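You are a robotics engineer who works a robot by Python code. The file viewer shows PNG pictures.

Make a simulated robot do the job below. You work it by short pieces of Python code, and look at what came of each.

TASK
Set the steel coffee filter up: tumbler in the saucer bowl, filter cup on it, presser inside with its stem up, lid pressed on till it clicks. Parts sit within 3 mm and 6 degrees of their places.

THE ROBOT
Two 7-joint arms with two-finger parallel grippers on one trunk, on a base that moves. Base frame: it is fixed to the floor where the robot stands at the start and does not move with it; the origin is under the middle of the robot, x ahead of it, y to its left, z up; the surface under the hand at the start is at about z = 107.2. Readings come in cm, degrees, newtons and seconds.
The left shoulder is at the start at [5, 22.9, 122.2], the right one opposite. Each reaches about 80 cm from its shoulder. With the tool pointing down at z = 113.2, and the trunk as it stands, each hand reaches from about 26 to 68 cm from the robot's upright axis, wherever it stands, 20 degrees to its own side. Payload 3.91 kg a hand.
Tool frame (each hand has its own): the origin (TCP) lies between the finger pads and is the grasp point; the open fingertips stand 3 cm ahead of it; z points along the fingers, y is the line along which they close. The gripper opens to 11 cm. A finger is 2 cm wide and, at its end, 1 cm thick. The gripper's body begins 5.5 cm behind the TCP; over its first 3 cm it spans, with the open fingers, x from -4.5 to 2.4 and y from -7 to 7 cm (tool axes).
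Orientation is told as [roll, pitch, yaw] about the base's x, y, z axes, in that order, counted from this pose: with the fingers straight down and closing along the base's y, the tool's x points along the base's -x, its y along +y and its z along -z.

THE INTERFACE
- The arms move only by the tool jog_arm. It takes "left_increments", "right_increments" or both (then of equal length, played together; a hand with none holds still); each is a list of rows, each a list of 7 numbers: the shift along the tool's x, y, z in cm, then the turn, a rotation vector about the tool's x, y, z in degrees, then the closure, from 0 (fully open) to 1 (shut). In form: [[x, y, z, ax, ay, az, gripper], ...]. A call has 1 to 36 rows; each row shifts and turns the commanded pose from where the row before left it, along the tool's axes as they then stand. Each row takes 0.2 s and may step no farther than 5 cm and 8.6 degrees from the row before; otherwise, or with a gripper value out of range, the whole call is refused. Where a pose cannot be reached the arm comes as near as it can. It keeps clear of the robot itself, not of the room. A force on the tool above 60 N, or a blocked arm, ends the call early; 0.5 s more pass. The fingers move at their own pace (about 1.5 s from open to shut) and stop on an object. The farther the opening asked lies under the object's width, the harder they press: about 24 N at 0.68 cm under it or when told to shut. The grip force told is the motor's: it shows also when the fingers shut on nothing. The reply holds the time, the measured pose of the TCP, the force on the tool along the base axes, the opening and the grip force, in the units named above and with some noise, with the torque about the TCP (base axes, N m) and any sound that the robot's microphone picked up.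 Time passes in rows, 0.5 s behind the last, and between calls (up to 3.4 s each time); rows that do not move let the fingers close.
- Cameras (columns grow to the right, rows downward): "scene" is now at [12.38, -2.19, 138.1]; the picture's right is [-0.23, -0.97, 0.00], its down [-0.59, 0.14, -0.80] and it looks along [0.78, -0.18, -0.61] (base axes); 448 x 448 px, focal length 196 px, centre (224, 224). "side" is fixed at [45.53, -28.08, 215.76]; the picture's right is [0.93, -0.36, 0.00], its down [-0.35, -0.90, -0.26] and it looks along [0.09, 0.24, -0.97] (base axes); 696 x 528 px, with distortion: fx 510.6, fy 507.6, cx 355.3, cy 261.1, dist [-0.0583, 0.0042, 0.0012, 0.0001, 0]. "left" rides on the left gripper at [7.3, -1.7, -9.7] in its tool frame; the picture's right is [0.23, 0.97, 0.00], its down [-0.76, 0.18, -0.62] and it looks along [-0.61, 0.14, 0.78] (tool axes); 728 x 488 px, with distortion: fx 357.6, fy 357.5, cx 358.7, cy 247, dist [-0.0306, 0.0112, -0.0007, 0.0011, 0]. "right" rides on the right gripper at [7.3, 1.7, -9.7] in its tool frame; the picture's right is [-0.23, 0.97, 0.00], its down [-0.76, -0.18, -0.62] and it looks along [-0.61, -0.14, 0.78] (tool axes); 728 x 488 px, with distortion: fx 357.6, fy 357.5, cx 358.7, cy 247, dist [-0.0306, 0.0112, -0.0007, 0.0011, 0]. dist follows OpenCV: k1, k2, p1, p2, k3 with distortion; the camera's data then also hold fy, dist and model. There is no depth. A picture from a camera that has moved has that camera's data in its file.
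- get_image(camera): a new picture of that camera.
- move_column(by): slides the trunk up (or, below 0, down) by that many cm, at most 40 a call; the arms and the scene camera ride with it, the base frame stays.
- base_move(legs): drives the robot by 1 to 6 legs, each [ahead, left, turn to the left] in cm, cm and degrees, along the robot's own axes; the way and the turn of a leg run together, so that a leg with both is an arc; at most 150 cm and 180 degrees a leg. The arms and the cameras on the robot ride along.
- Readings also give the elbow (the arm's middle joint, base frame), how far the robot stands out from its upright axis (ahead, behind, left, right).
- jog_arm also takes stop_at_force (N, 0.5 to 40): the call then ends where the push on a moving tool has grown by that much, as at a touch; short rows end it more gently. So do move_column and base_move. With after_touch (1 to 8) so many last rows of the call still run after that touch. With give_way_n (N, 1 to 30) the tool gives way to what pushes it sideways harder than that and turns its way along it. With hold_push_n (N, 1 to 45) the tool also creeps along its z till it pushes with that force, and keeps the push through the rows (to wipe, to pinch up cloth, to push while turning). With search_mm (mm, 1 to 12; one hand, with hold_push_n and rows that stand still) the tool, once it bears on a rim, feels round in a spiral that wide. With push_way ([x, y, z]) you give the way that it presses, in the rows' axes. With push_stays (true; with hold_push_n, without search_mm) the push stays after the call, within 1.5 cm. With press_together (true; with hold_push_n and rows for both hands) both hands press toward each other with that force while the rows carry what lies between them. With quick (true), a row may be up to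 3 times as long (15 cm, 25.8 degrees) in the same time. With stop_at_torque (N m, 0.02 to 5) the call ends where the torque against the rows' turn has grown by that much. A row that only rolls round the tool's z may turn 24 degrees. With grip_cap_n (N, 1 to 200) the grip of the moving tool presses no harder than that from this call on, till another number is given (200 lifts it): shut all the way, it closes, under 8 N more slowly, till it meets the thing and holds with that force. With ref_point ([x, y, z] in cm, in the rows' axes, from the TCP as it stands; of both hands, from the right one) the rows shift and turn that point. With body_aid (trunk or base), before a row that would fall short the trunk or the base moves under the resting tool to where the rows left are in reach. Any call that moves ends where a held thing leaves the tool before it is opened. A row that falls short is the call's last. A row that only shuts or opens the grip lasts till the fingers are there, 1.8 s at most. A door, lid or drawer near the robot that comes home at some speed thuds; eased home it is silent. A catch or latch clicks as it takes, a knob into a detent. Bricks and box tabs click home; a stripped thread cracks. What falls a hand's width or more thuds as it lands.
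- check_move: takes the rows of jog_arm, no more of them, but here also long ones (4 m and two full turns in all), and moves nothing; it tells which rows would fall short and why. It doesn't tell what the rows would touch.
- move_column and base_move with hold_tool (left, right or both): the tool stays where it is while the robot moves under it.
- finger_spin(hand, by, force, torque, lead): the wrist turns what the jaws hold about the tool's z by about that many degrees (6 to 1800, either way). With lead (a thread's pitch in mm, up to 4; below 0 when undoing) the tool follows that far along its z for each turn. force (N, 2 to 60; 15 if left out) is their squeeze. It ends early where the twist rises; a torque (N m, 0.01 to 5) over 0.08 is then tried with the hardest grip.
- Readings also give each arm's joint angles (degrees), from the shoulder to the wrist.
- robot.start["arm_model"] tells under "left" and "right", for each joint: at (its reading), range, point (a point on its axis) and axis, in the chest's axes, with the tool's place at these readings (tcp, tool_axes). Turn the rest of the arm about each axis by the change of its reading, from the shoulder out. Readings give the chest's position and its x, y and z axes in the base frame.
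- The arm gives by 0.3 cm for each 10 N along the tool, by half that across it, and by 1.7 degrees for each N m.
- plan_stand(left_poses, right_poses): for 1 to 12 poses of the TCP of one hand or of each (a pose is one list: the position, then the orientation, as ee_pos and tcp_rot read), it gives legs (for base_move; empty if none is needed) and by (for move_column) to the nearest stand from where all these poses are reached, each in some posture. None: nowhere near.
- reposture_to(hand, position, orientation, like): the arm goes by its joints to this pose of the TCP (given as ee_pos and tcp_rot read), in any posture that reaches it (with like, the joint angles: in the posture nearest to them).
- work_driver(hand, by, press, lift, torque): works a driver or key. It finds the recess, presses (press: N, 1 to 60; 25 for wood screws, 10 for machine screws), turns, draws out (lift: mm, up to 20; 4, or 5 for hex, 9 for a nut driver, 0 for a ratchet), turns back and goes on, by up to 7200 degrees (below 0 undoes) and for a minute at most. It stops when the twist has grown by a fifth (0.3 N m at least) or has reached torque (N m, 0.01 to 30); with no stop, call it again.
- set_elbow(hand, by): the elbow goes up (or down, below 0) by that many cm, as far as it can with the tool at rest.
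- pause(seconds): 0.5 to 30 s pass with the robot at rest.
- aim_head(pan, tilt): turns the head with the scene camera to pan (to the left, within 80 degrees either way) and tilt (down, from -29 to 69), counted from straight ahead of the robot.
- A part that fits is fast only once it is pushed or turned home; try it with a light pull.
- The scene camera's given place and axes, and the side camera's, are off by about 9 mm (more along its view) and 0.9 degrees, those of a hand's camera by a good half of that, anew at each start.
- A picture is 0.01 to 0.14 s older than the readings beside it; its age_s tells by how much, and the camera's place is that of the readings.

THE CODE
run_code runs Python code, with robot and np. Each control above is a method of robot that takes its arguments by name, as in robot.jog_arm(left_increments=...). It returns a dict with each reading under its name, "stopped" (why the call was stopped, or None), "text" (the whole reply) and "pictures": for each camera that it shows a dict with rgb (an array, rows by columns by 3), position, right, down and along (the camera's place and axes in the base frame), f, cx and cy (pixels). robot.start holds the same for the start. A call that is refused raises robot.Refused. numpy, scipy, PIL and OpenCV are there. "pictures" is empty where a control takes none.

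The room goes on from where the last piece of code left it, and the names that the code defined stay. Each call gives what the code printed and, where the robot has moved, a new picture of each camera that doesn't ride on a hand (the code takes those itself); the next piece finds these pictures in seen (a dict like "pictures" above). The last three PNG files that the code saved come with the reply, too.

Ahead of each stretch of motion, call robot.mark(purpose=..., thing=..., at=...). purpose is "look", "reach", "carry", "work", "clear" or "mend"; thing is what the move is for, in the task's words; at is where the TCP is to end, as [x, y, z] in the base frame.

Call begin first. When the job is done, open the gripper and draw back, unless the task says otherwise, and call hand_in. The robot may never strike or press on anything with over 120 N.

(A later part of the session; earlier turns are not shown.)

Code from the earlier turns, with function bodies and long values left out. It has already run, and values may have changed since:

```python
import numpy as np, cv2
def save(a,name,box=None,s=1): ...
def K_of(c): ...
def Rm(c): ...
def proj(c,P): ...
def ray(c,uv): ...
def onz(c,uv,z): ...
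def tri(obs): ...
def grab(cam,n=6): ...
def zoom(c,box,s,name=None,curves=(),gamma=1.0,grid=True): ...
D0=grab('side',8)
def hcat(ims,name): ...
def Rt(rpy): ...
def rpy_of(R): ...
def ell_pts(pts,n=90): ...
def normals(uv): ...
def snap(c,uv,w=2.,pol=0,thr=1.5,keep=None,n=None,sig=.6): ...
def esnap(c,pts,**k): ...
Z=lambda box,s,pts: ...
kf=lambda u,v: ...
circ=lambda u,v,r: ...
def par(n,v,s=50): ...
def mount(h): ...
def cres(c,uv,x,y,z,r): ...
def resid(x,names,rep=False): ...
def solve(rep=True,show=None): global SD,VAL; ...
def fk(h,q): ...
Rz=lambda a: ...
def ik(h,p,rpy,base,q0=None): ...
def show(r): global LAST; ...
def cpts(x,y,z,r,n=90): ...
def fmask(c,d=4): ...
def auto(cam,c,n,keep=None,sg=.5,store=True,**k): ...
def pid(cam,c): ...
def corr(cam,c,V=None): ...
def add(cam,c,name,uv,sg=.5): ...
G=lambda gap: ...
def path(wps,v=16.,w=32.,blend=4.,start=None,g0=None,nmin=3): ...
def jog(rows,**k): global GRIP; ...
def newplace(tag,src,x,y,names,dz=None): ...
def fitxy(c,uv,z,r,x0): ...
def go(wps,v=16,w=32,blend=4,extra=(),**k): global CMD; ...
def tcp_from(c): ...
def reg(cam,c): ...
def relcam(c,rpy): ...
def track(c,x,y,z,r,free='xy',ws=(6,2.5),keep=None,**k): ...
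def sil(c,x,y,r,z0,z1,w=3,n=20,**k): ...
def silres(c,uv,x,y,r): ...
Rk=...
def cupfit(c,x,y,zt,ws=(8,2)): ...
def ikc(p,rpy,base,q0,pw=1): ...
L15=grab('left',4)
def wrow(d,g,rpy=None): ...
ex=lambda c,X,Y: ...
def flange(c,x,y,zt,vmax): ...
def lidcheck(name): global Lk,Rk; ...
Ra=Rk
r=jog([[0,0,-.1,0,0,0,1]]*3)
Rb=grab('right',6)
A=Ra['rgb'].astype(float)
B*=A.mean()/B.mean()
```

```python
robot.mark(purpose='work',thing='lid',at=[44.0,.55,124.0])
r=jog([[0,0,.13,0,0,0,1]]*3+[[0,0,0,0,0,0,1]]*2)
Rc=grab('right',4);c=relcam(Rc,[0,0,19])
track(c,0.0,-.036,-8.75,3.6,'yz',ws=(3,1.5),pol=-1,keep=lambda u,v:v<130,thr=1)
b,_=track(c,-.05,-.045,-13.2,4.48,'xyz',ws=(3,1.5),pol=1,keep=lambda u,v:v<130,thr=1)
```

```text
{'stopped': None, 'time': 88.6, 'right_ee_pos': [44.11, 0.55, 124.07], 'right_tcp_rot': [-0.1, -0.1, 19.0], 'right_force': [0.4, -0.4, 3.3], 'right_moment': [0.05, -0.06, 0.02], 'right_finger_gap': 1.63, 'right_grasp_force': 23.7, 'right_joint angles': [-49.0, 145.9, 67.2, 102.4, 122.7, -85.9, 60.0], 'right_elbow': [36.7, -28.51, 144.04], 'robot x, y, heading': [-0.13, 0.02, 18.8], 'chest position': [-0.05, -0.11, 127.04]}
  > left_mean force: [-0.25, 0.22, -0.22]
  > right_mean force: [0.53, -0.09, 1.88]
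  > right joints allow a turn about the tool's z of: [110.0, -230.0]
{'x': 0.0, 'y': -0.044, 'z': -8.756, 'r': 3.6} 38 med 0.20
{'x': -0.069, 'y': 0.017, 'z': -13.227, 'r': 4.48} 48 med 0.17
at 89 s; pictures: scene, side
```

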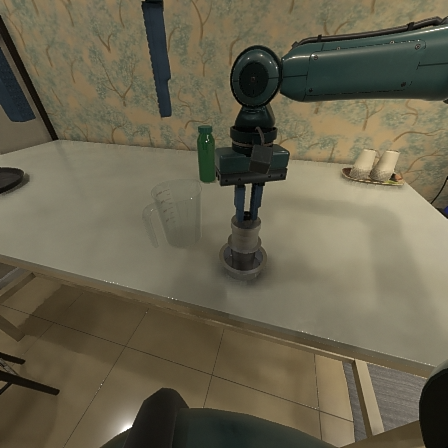

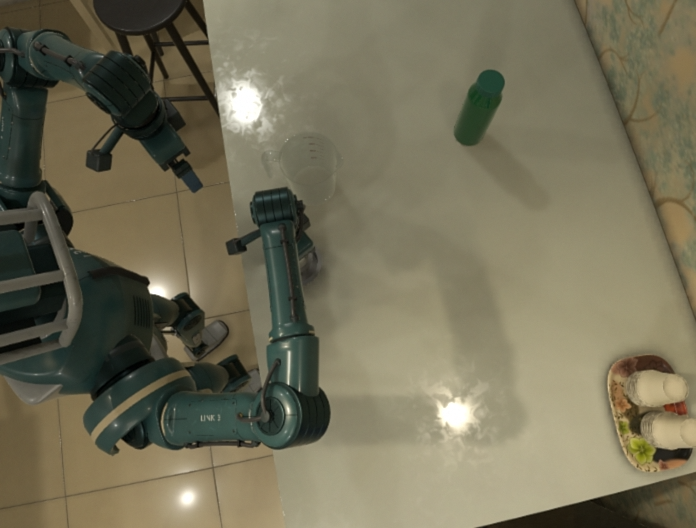

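```python
robot.mark(purpose='clear',thing='lid',at=[41,-18,133])
CMD=([44.07,.55,123.97],[-.1,-.05,19])
wps=[([44.07,.55,131],[0,0,19],G(7.5)),([41,-18,133],[0,0,19],0.)]
t=robot.check_move(right_increments=path(wps,start=CMD,g0=G(4.5)))['text'];print(t);assert 'every row' in t
r=jog([[0,0,0,0,0,0,G(4.5)]])
r=go(wps,v=14,blend=3)
Lf=grab('left',6);Sf=grab('scene',8);Df=grab('side',8);Rf=grab('right',6)
cD=corr('side',Df);print('side')
track(cD,44.05,.5,110.79,4.48,'xy',ws=(1.5,1),pol=1,keep=lambda u,v:v>256)
track(corr('side',D0),44.05,.5,110.79,4.48,'xy',ws=(1.5,1),pol=1,keep=lambda u,v:v>256)
track(cD,44.05,.5,121.75,.92,'xyr',ws=(1,1),pol=1)
cR=corr('right',Rf);print('right')
b,c1=track(cR,44.05,.5,110.87,5.43,'xy',ws=(3,1.5),thr=1,keep=lambda u,v:u<520 and v<150)
cur=[(proj(cR,cpts(b['x'],b['y'],z,rr)),'yellow') for z,rr in((107.6,2.42),(115.2,3.6),(120.45,2.91),(122.3,.74))]
cL=corr('left',Lf);print('left')
b,l0=track(cL,44.05,.5,110.87,5.43,'xy',ws=(3,1.5),keep=lambda u,v:v<60 or u>205)
_,l1=track(cL,b['x'],b['y'],115.15,3.6,'xy',ws=(2,1.5),pol=-1,keep=lambda u,v:v<75 or u>200)
_,l2=track(cL,b['x'],b['y'],107.6,2.42,'xy',ws=(2,1.5),pol=1,keep=lambda u,v:u>185 and v<100,thr=1)
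hcat([zoom(Rf,(430,40,728,260),3.2,None,cur,gamma=.7),zoom(Lf,(100,20,250,160),5,None,l0+l1+l2,gamma=.7)],'a.png')
hcat([zoom(Sf,(205,195,285,290),8,None,gamma=.7),zoom(Df,(265,228,325,290),12,None,gamma=.7)],'b.png')
A=D0['rgb'].astype(float);B=Df['rgb'].astype(float);B*=A[:,400:].mean()/B[:,400:].mean()
save(np.clip(128+2*(B-A),0,255).astype(np.uint8),'c.png',s=1.4)
```

```text
every row is in reach
{'stopped': None, 'time': 89.4, 'right_ee_pos': [43.86, 0.56, 124.01], 'right_tcp_rot': [-0.1, -0.2, 19.0], 'right_force': [0.5, 0.7, 3.0], 'right_moment': [-0.06, -0.02, 0.0], 'right_finger_gap': 4.44, 'right_grasp_force': 0.1, 'right_joint angles': [-48.9, 145.9, 67.2, 102.7, 122.8, -85.9, 60.1], 'right_elbow': [36.3, -28.54, 144.47], 'robot x, y, heading': [-0.13, 0.02, 18.8], 'chest position': [-0.06, -0.1, 127.04]}
  > left_mean force: [0.03, -0.11, -0.05]
  > right_mean force: [0.23, 0.23, 2.37]
  > right joints allow a turn about the tool's z of: [110.0, -230.0]
{'stopped': None, 'time': 92.2, 'right_ee_pos': [40.78, -18.06, 132.98], 'right_tcp_rot': [0.1, -0.2, 19.1], 'right_force': [0.7, -0.1, 0.1], 'right_moment': [0.02, -0.01, -0.01], 'right_finger_gap': 10.9, 'right_grasp_force': 0.0, 'right_joint angles': [-23.8, 118.0, 59.7, 110.5, 127.2, -108.1, 46.1], 'right_elbow': [27.41, -42.81, 141.38], 'robot x, y, heading': [-0.13, 0.02, 18.8], 'chest position': [-0.1, -0.03, 127.21]}
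  > right joints allow a turn about the tool's z of: [150.0, -220.0]
side
{'x': 44.075, 'y': 0.538, 'z': 110.79, 'r': 4.48} 52 med 0.11
{'x': 44.073, 'y': 0.529, 'z': 110.79, 'r': 4.48} 52 med 0.10
{'x': 44.122, 'y': 0.384, 'z': 121.75, 'r': 0.936} 90 med 0.28
right
{'x': 43.745, 'y': 0.603, 'z': 110.87, 'r': 5.43} 10 med 0.29
left
{'x': 44.116, 'y': 0.655, 'z': 110.87, 'r': 5.43} 55 med 0.13
{'x': 44.047, 'y': 0.592, 'z': 115.15, 'r': 3.6} 41 med 0.19
{'x': 43.922, 'y': 0.844, 'z': 107.6, 'r': 2.42} 36 med 0.39
at 92 s; pictures: scene, side, a.png, b.png, c.png
```

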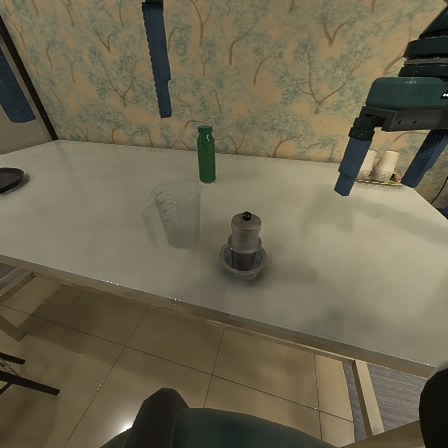

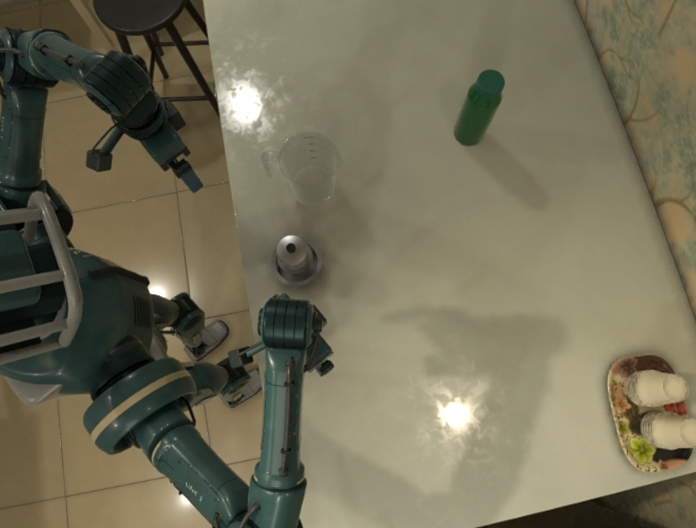

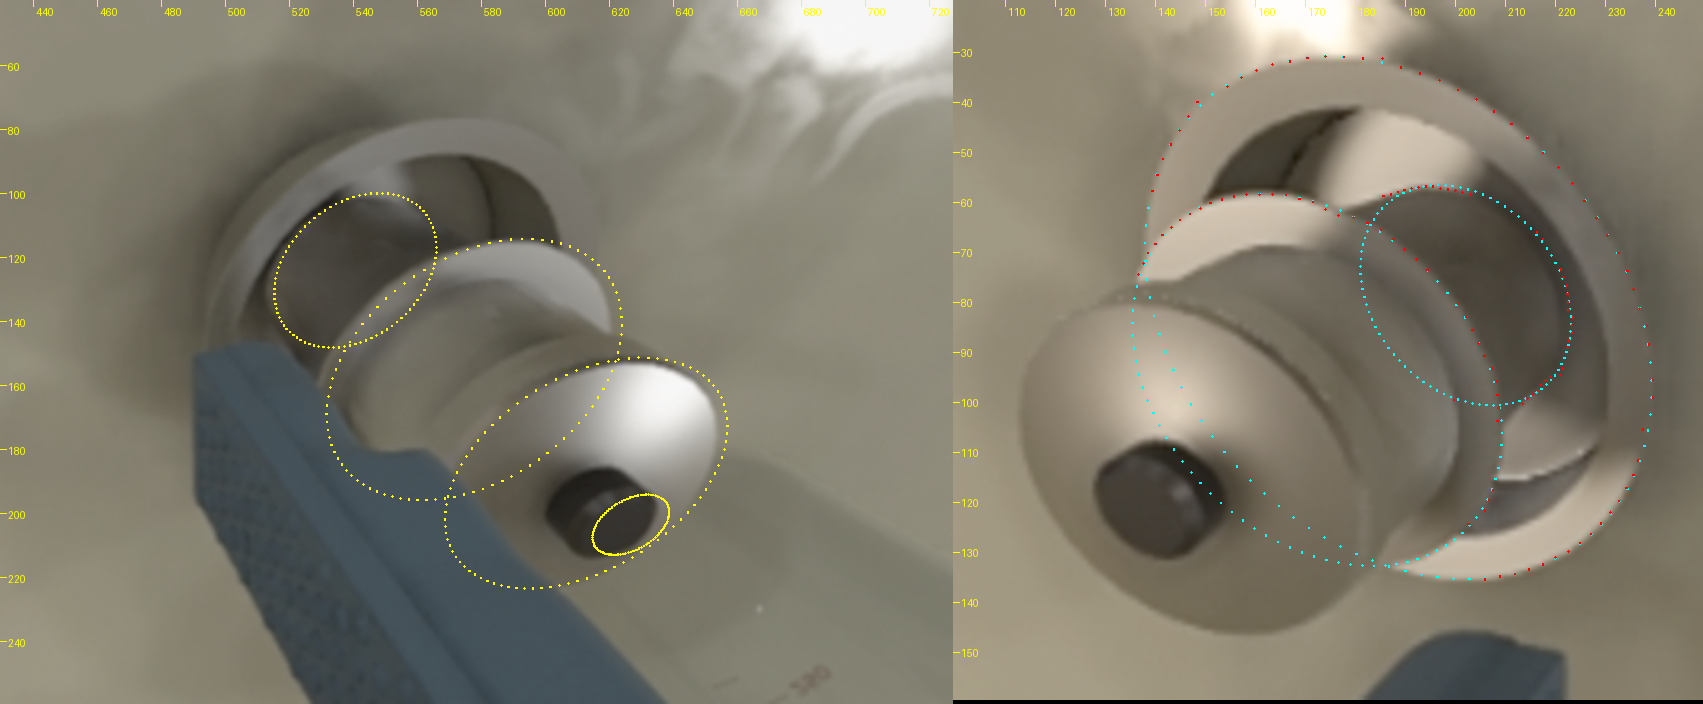

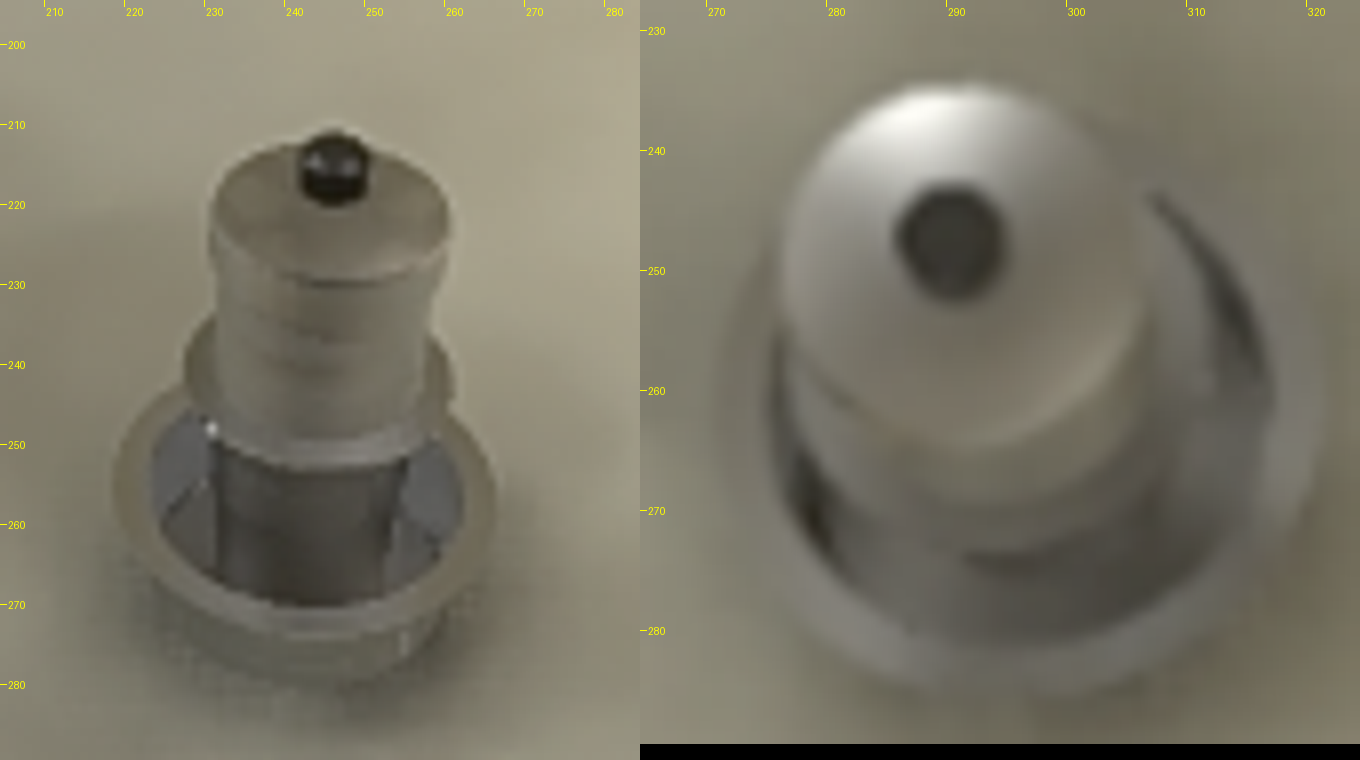

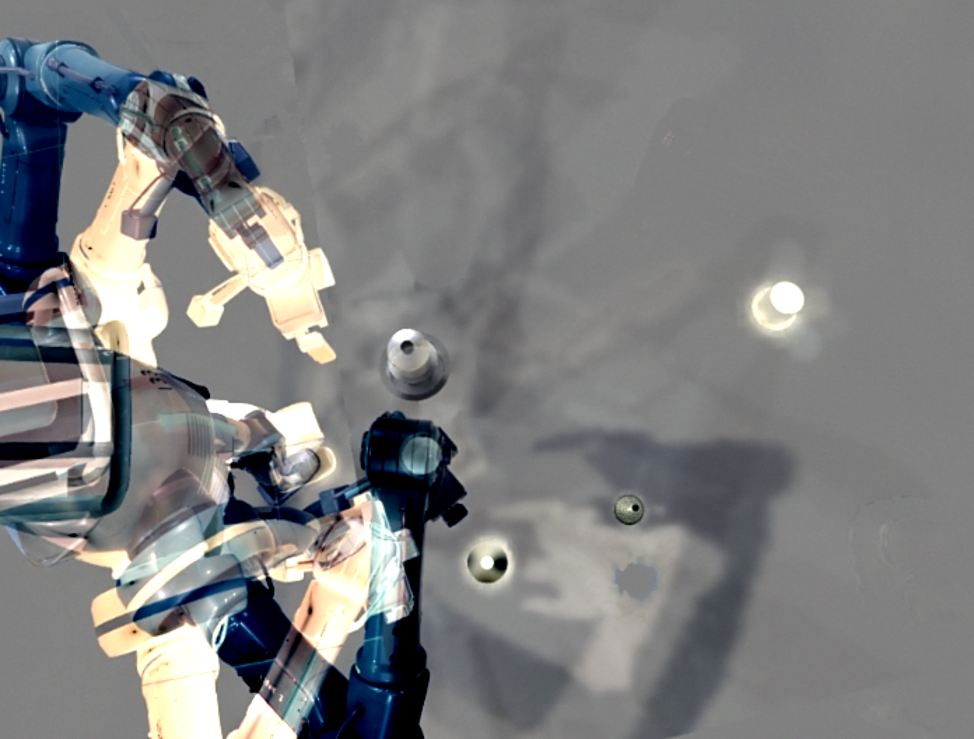

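```python
for nm,L_ in (('before cup',L15),('final',Lf)):
    print(nm);cL=corr('left',L_)
    b,_=track(cL,44.05,.6,110.87,5.43,'xy',ws=(3,1.5),keep=lambda u,v:v<58 or u>210)
    t,_=track(cL,b['x']-.15,b['y']+.15,107.6,2.42,'xy',ws=(2,1.5),pol=1,keep=lambda u,v:(u>185 and v<62) or (u>210 and v<100),thr=1)
    print('foot - bowl',round(t['x']-b['x'],3),round(t['y']-b['y'],3))
    if L_ is L15:
        t,_=track(cL,b['x'],b['y'],114.95,3.4,'xy',ws=(2,1.5),pol=-1);print('rim - bowl',round(t['x']-b['x'],3),round(t['y']-b['y'],3))
```

```text
before cup
{'x': 43.979, 'y': 0.71, 'z': 110.87, 'r': 5.43} 57 med 0.18
{'x': 43.73, 'y': 0.999, 'z': 107.6, 'r': 2.42} 40 med 0.49
foot - bowl -0.249 0.29
{'x': 43.968, 'y': 0.691, 'z': 114.95, 'r': 3.4} 82 med 0.10
rim - bowl -0.011 -0.019
final
{'x': 44.117, 'y': 0.655, 'z': 110.87, 'r': 5.43} 53 med 0.12
{'x': 43.869, 'y': 0.866, 'z': 107.6, 'r': 2.42} 47 med 0.43
foot - bowl -0.247 0.211
at 92 s; pictures: none, as the robot has not moved
```

Request:
hand_in()

```text
Handed in.
```

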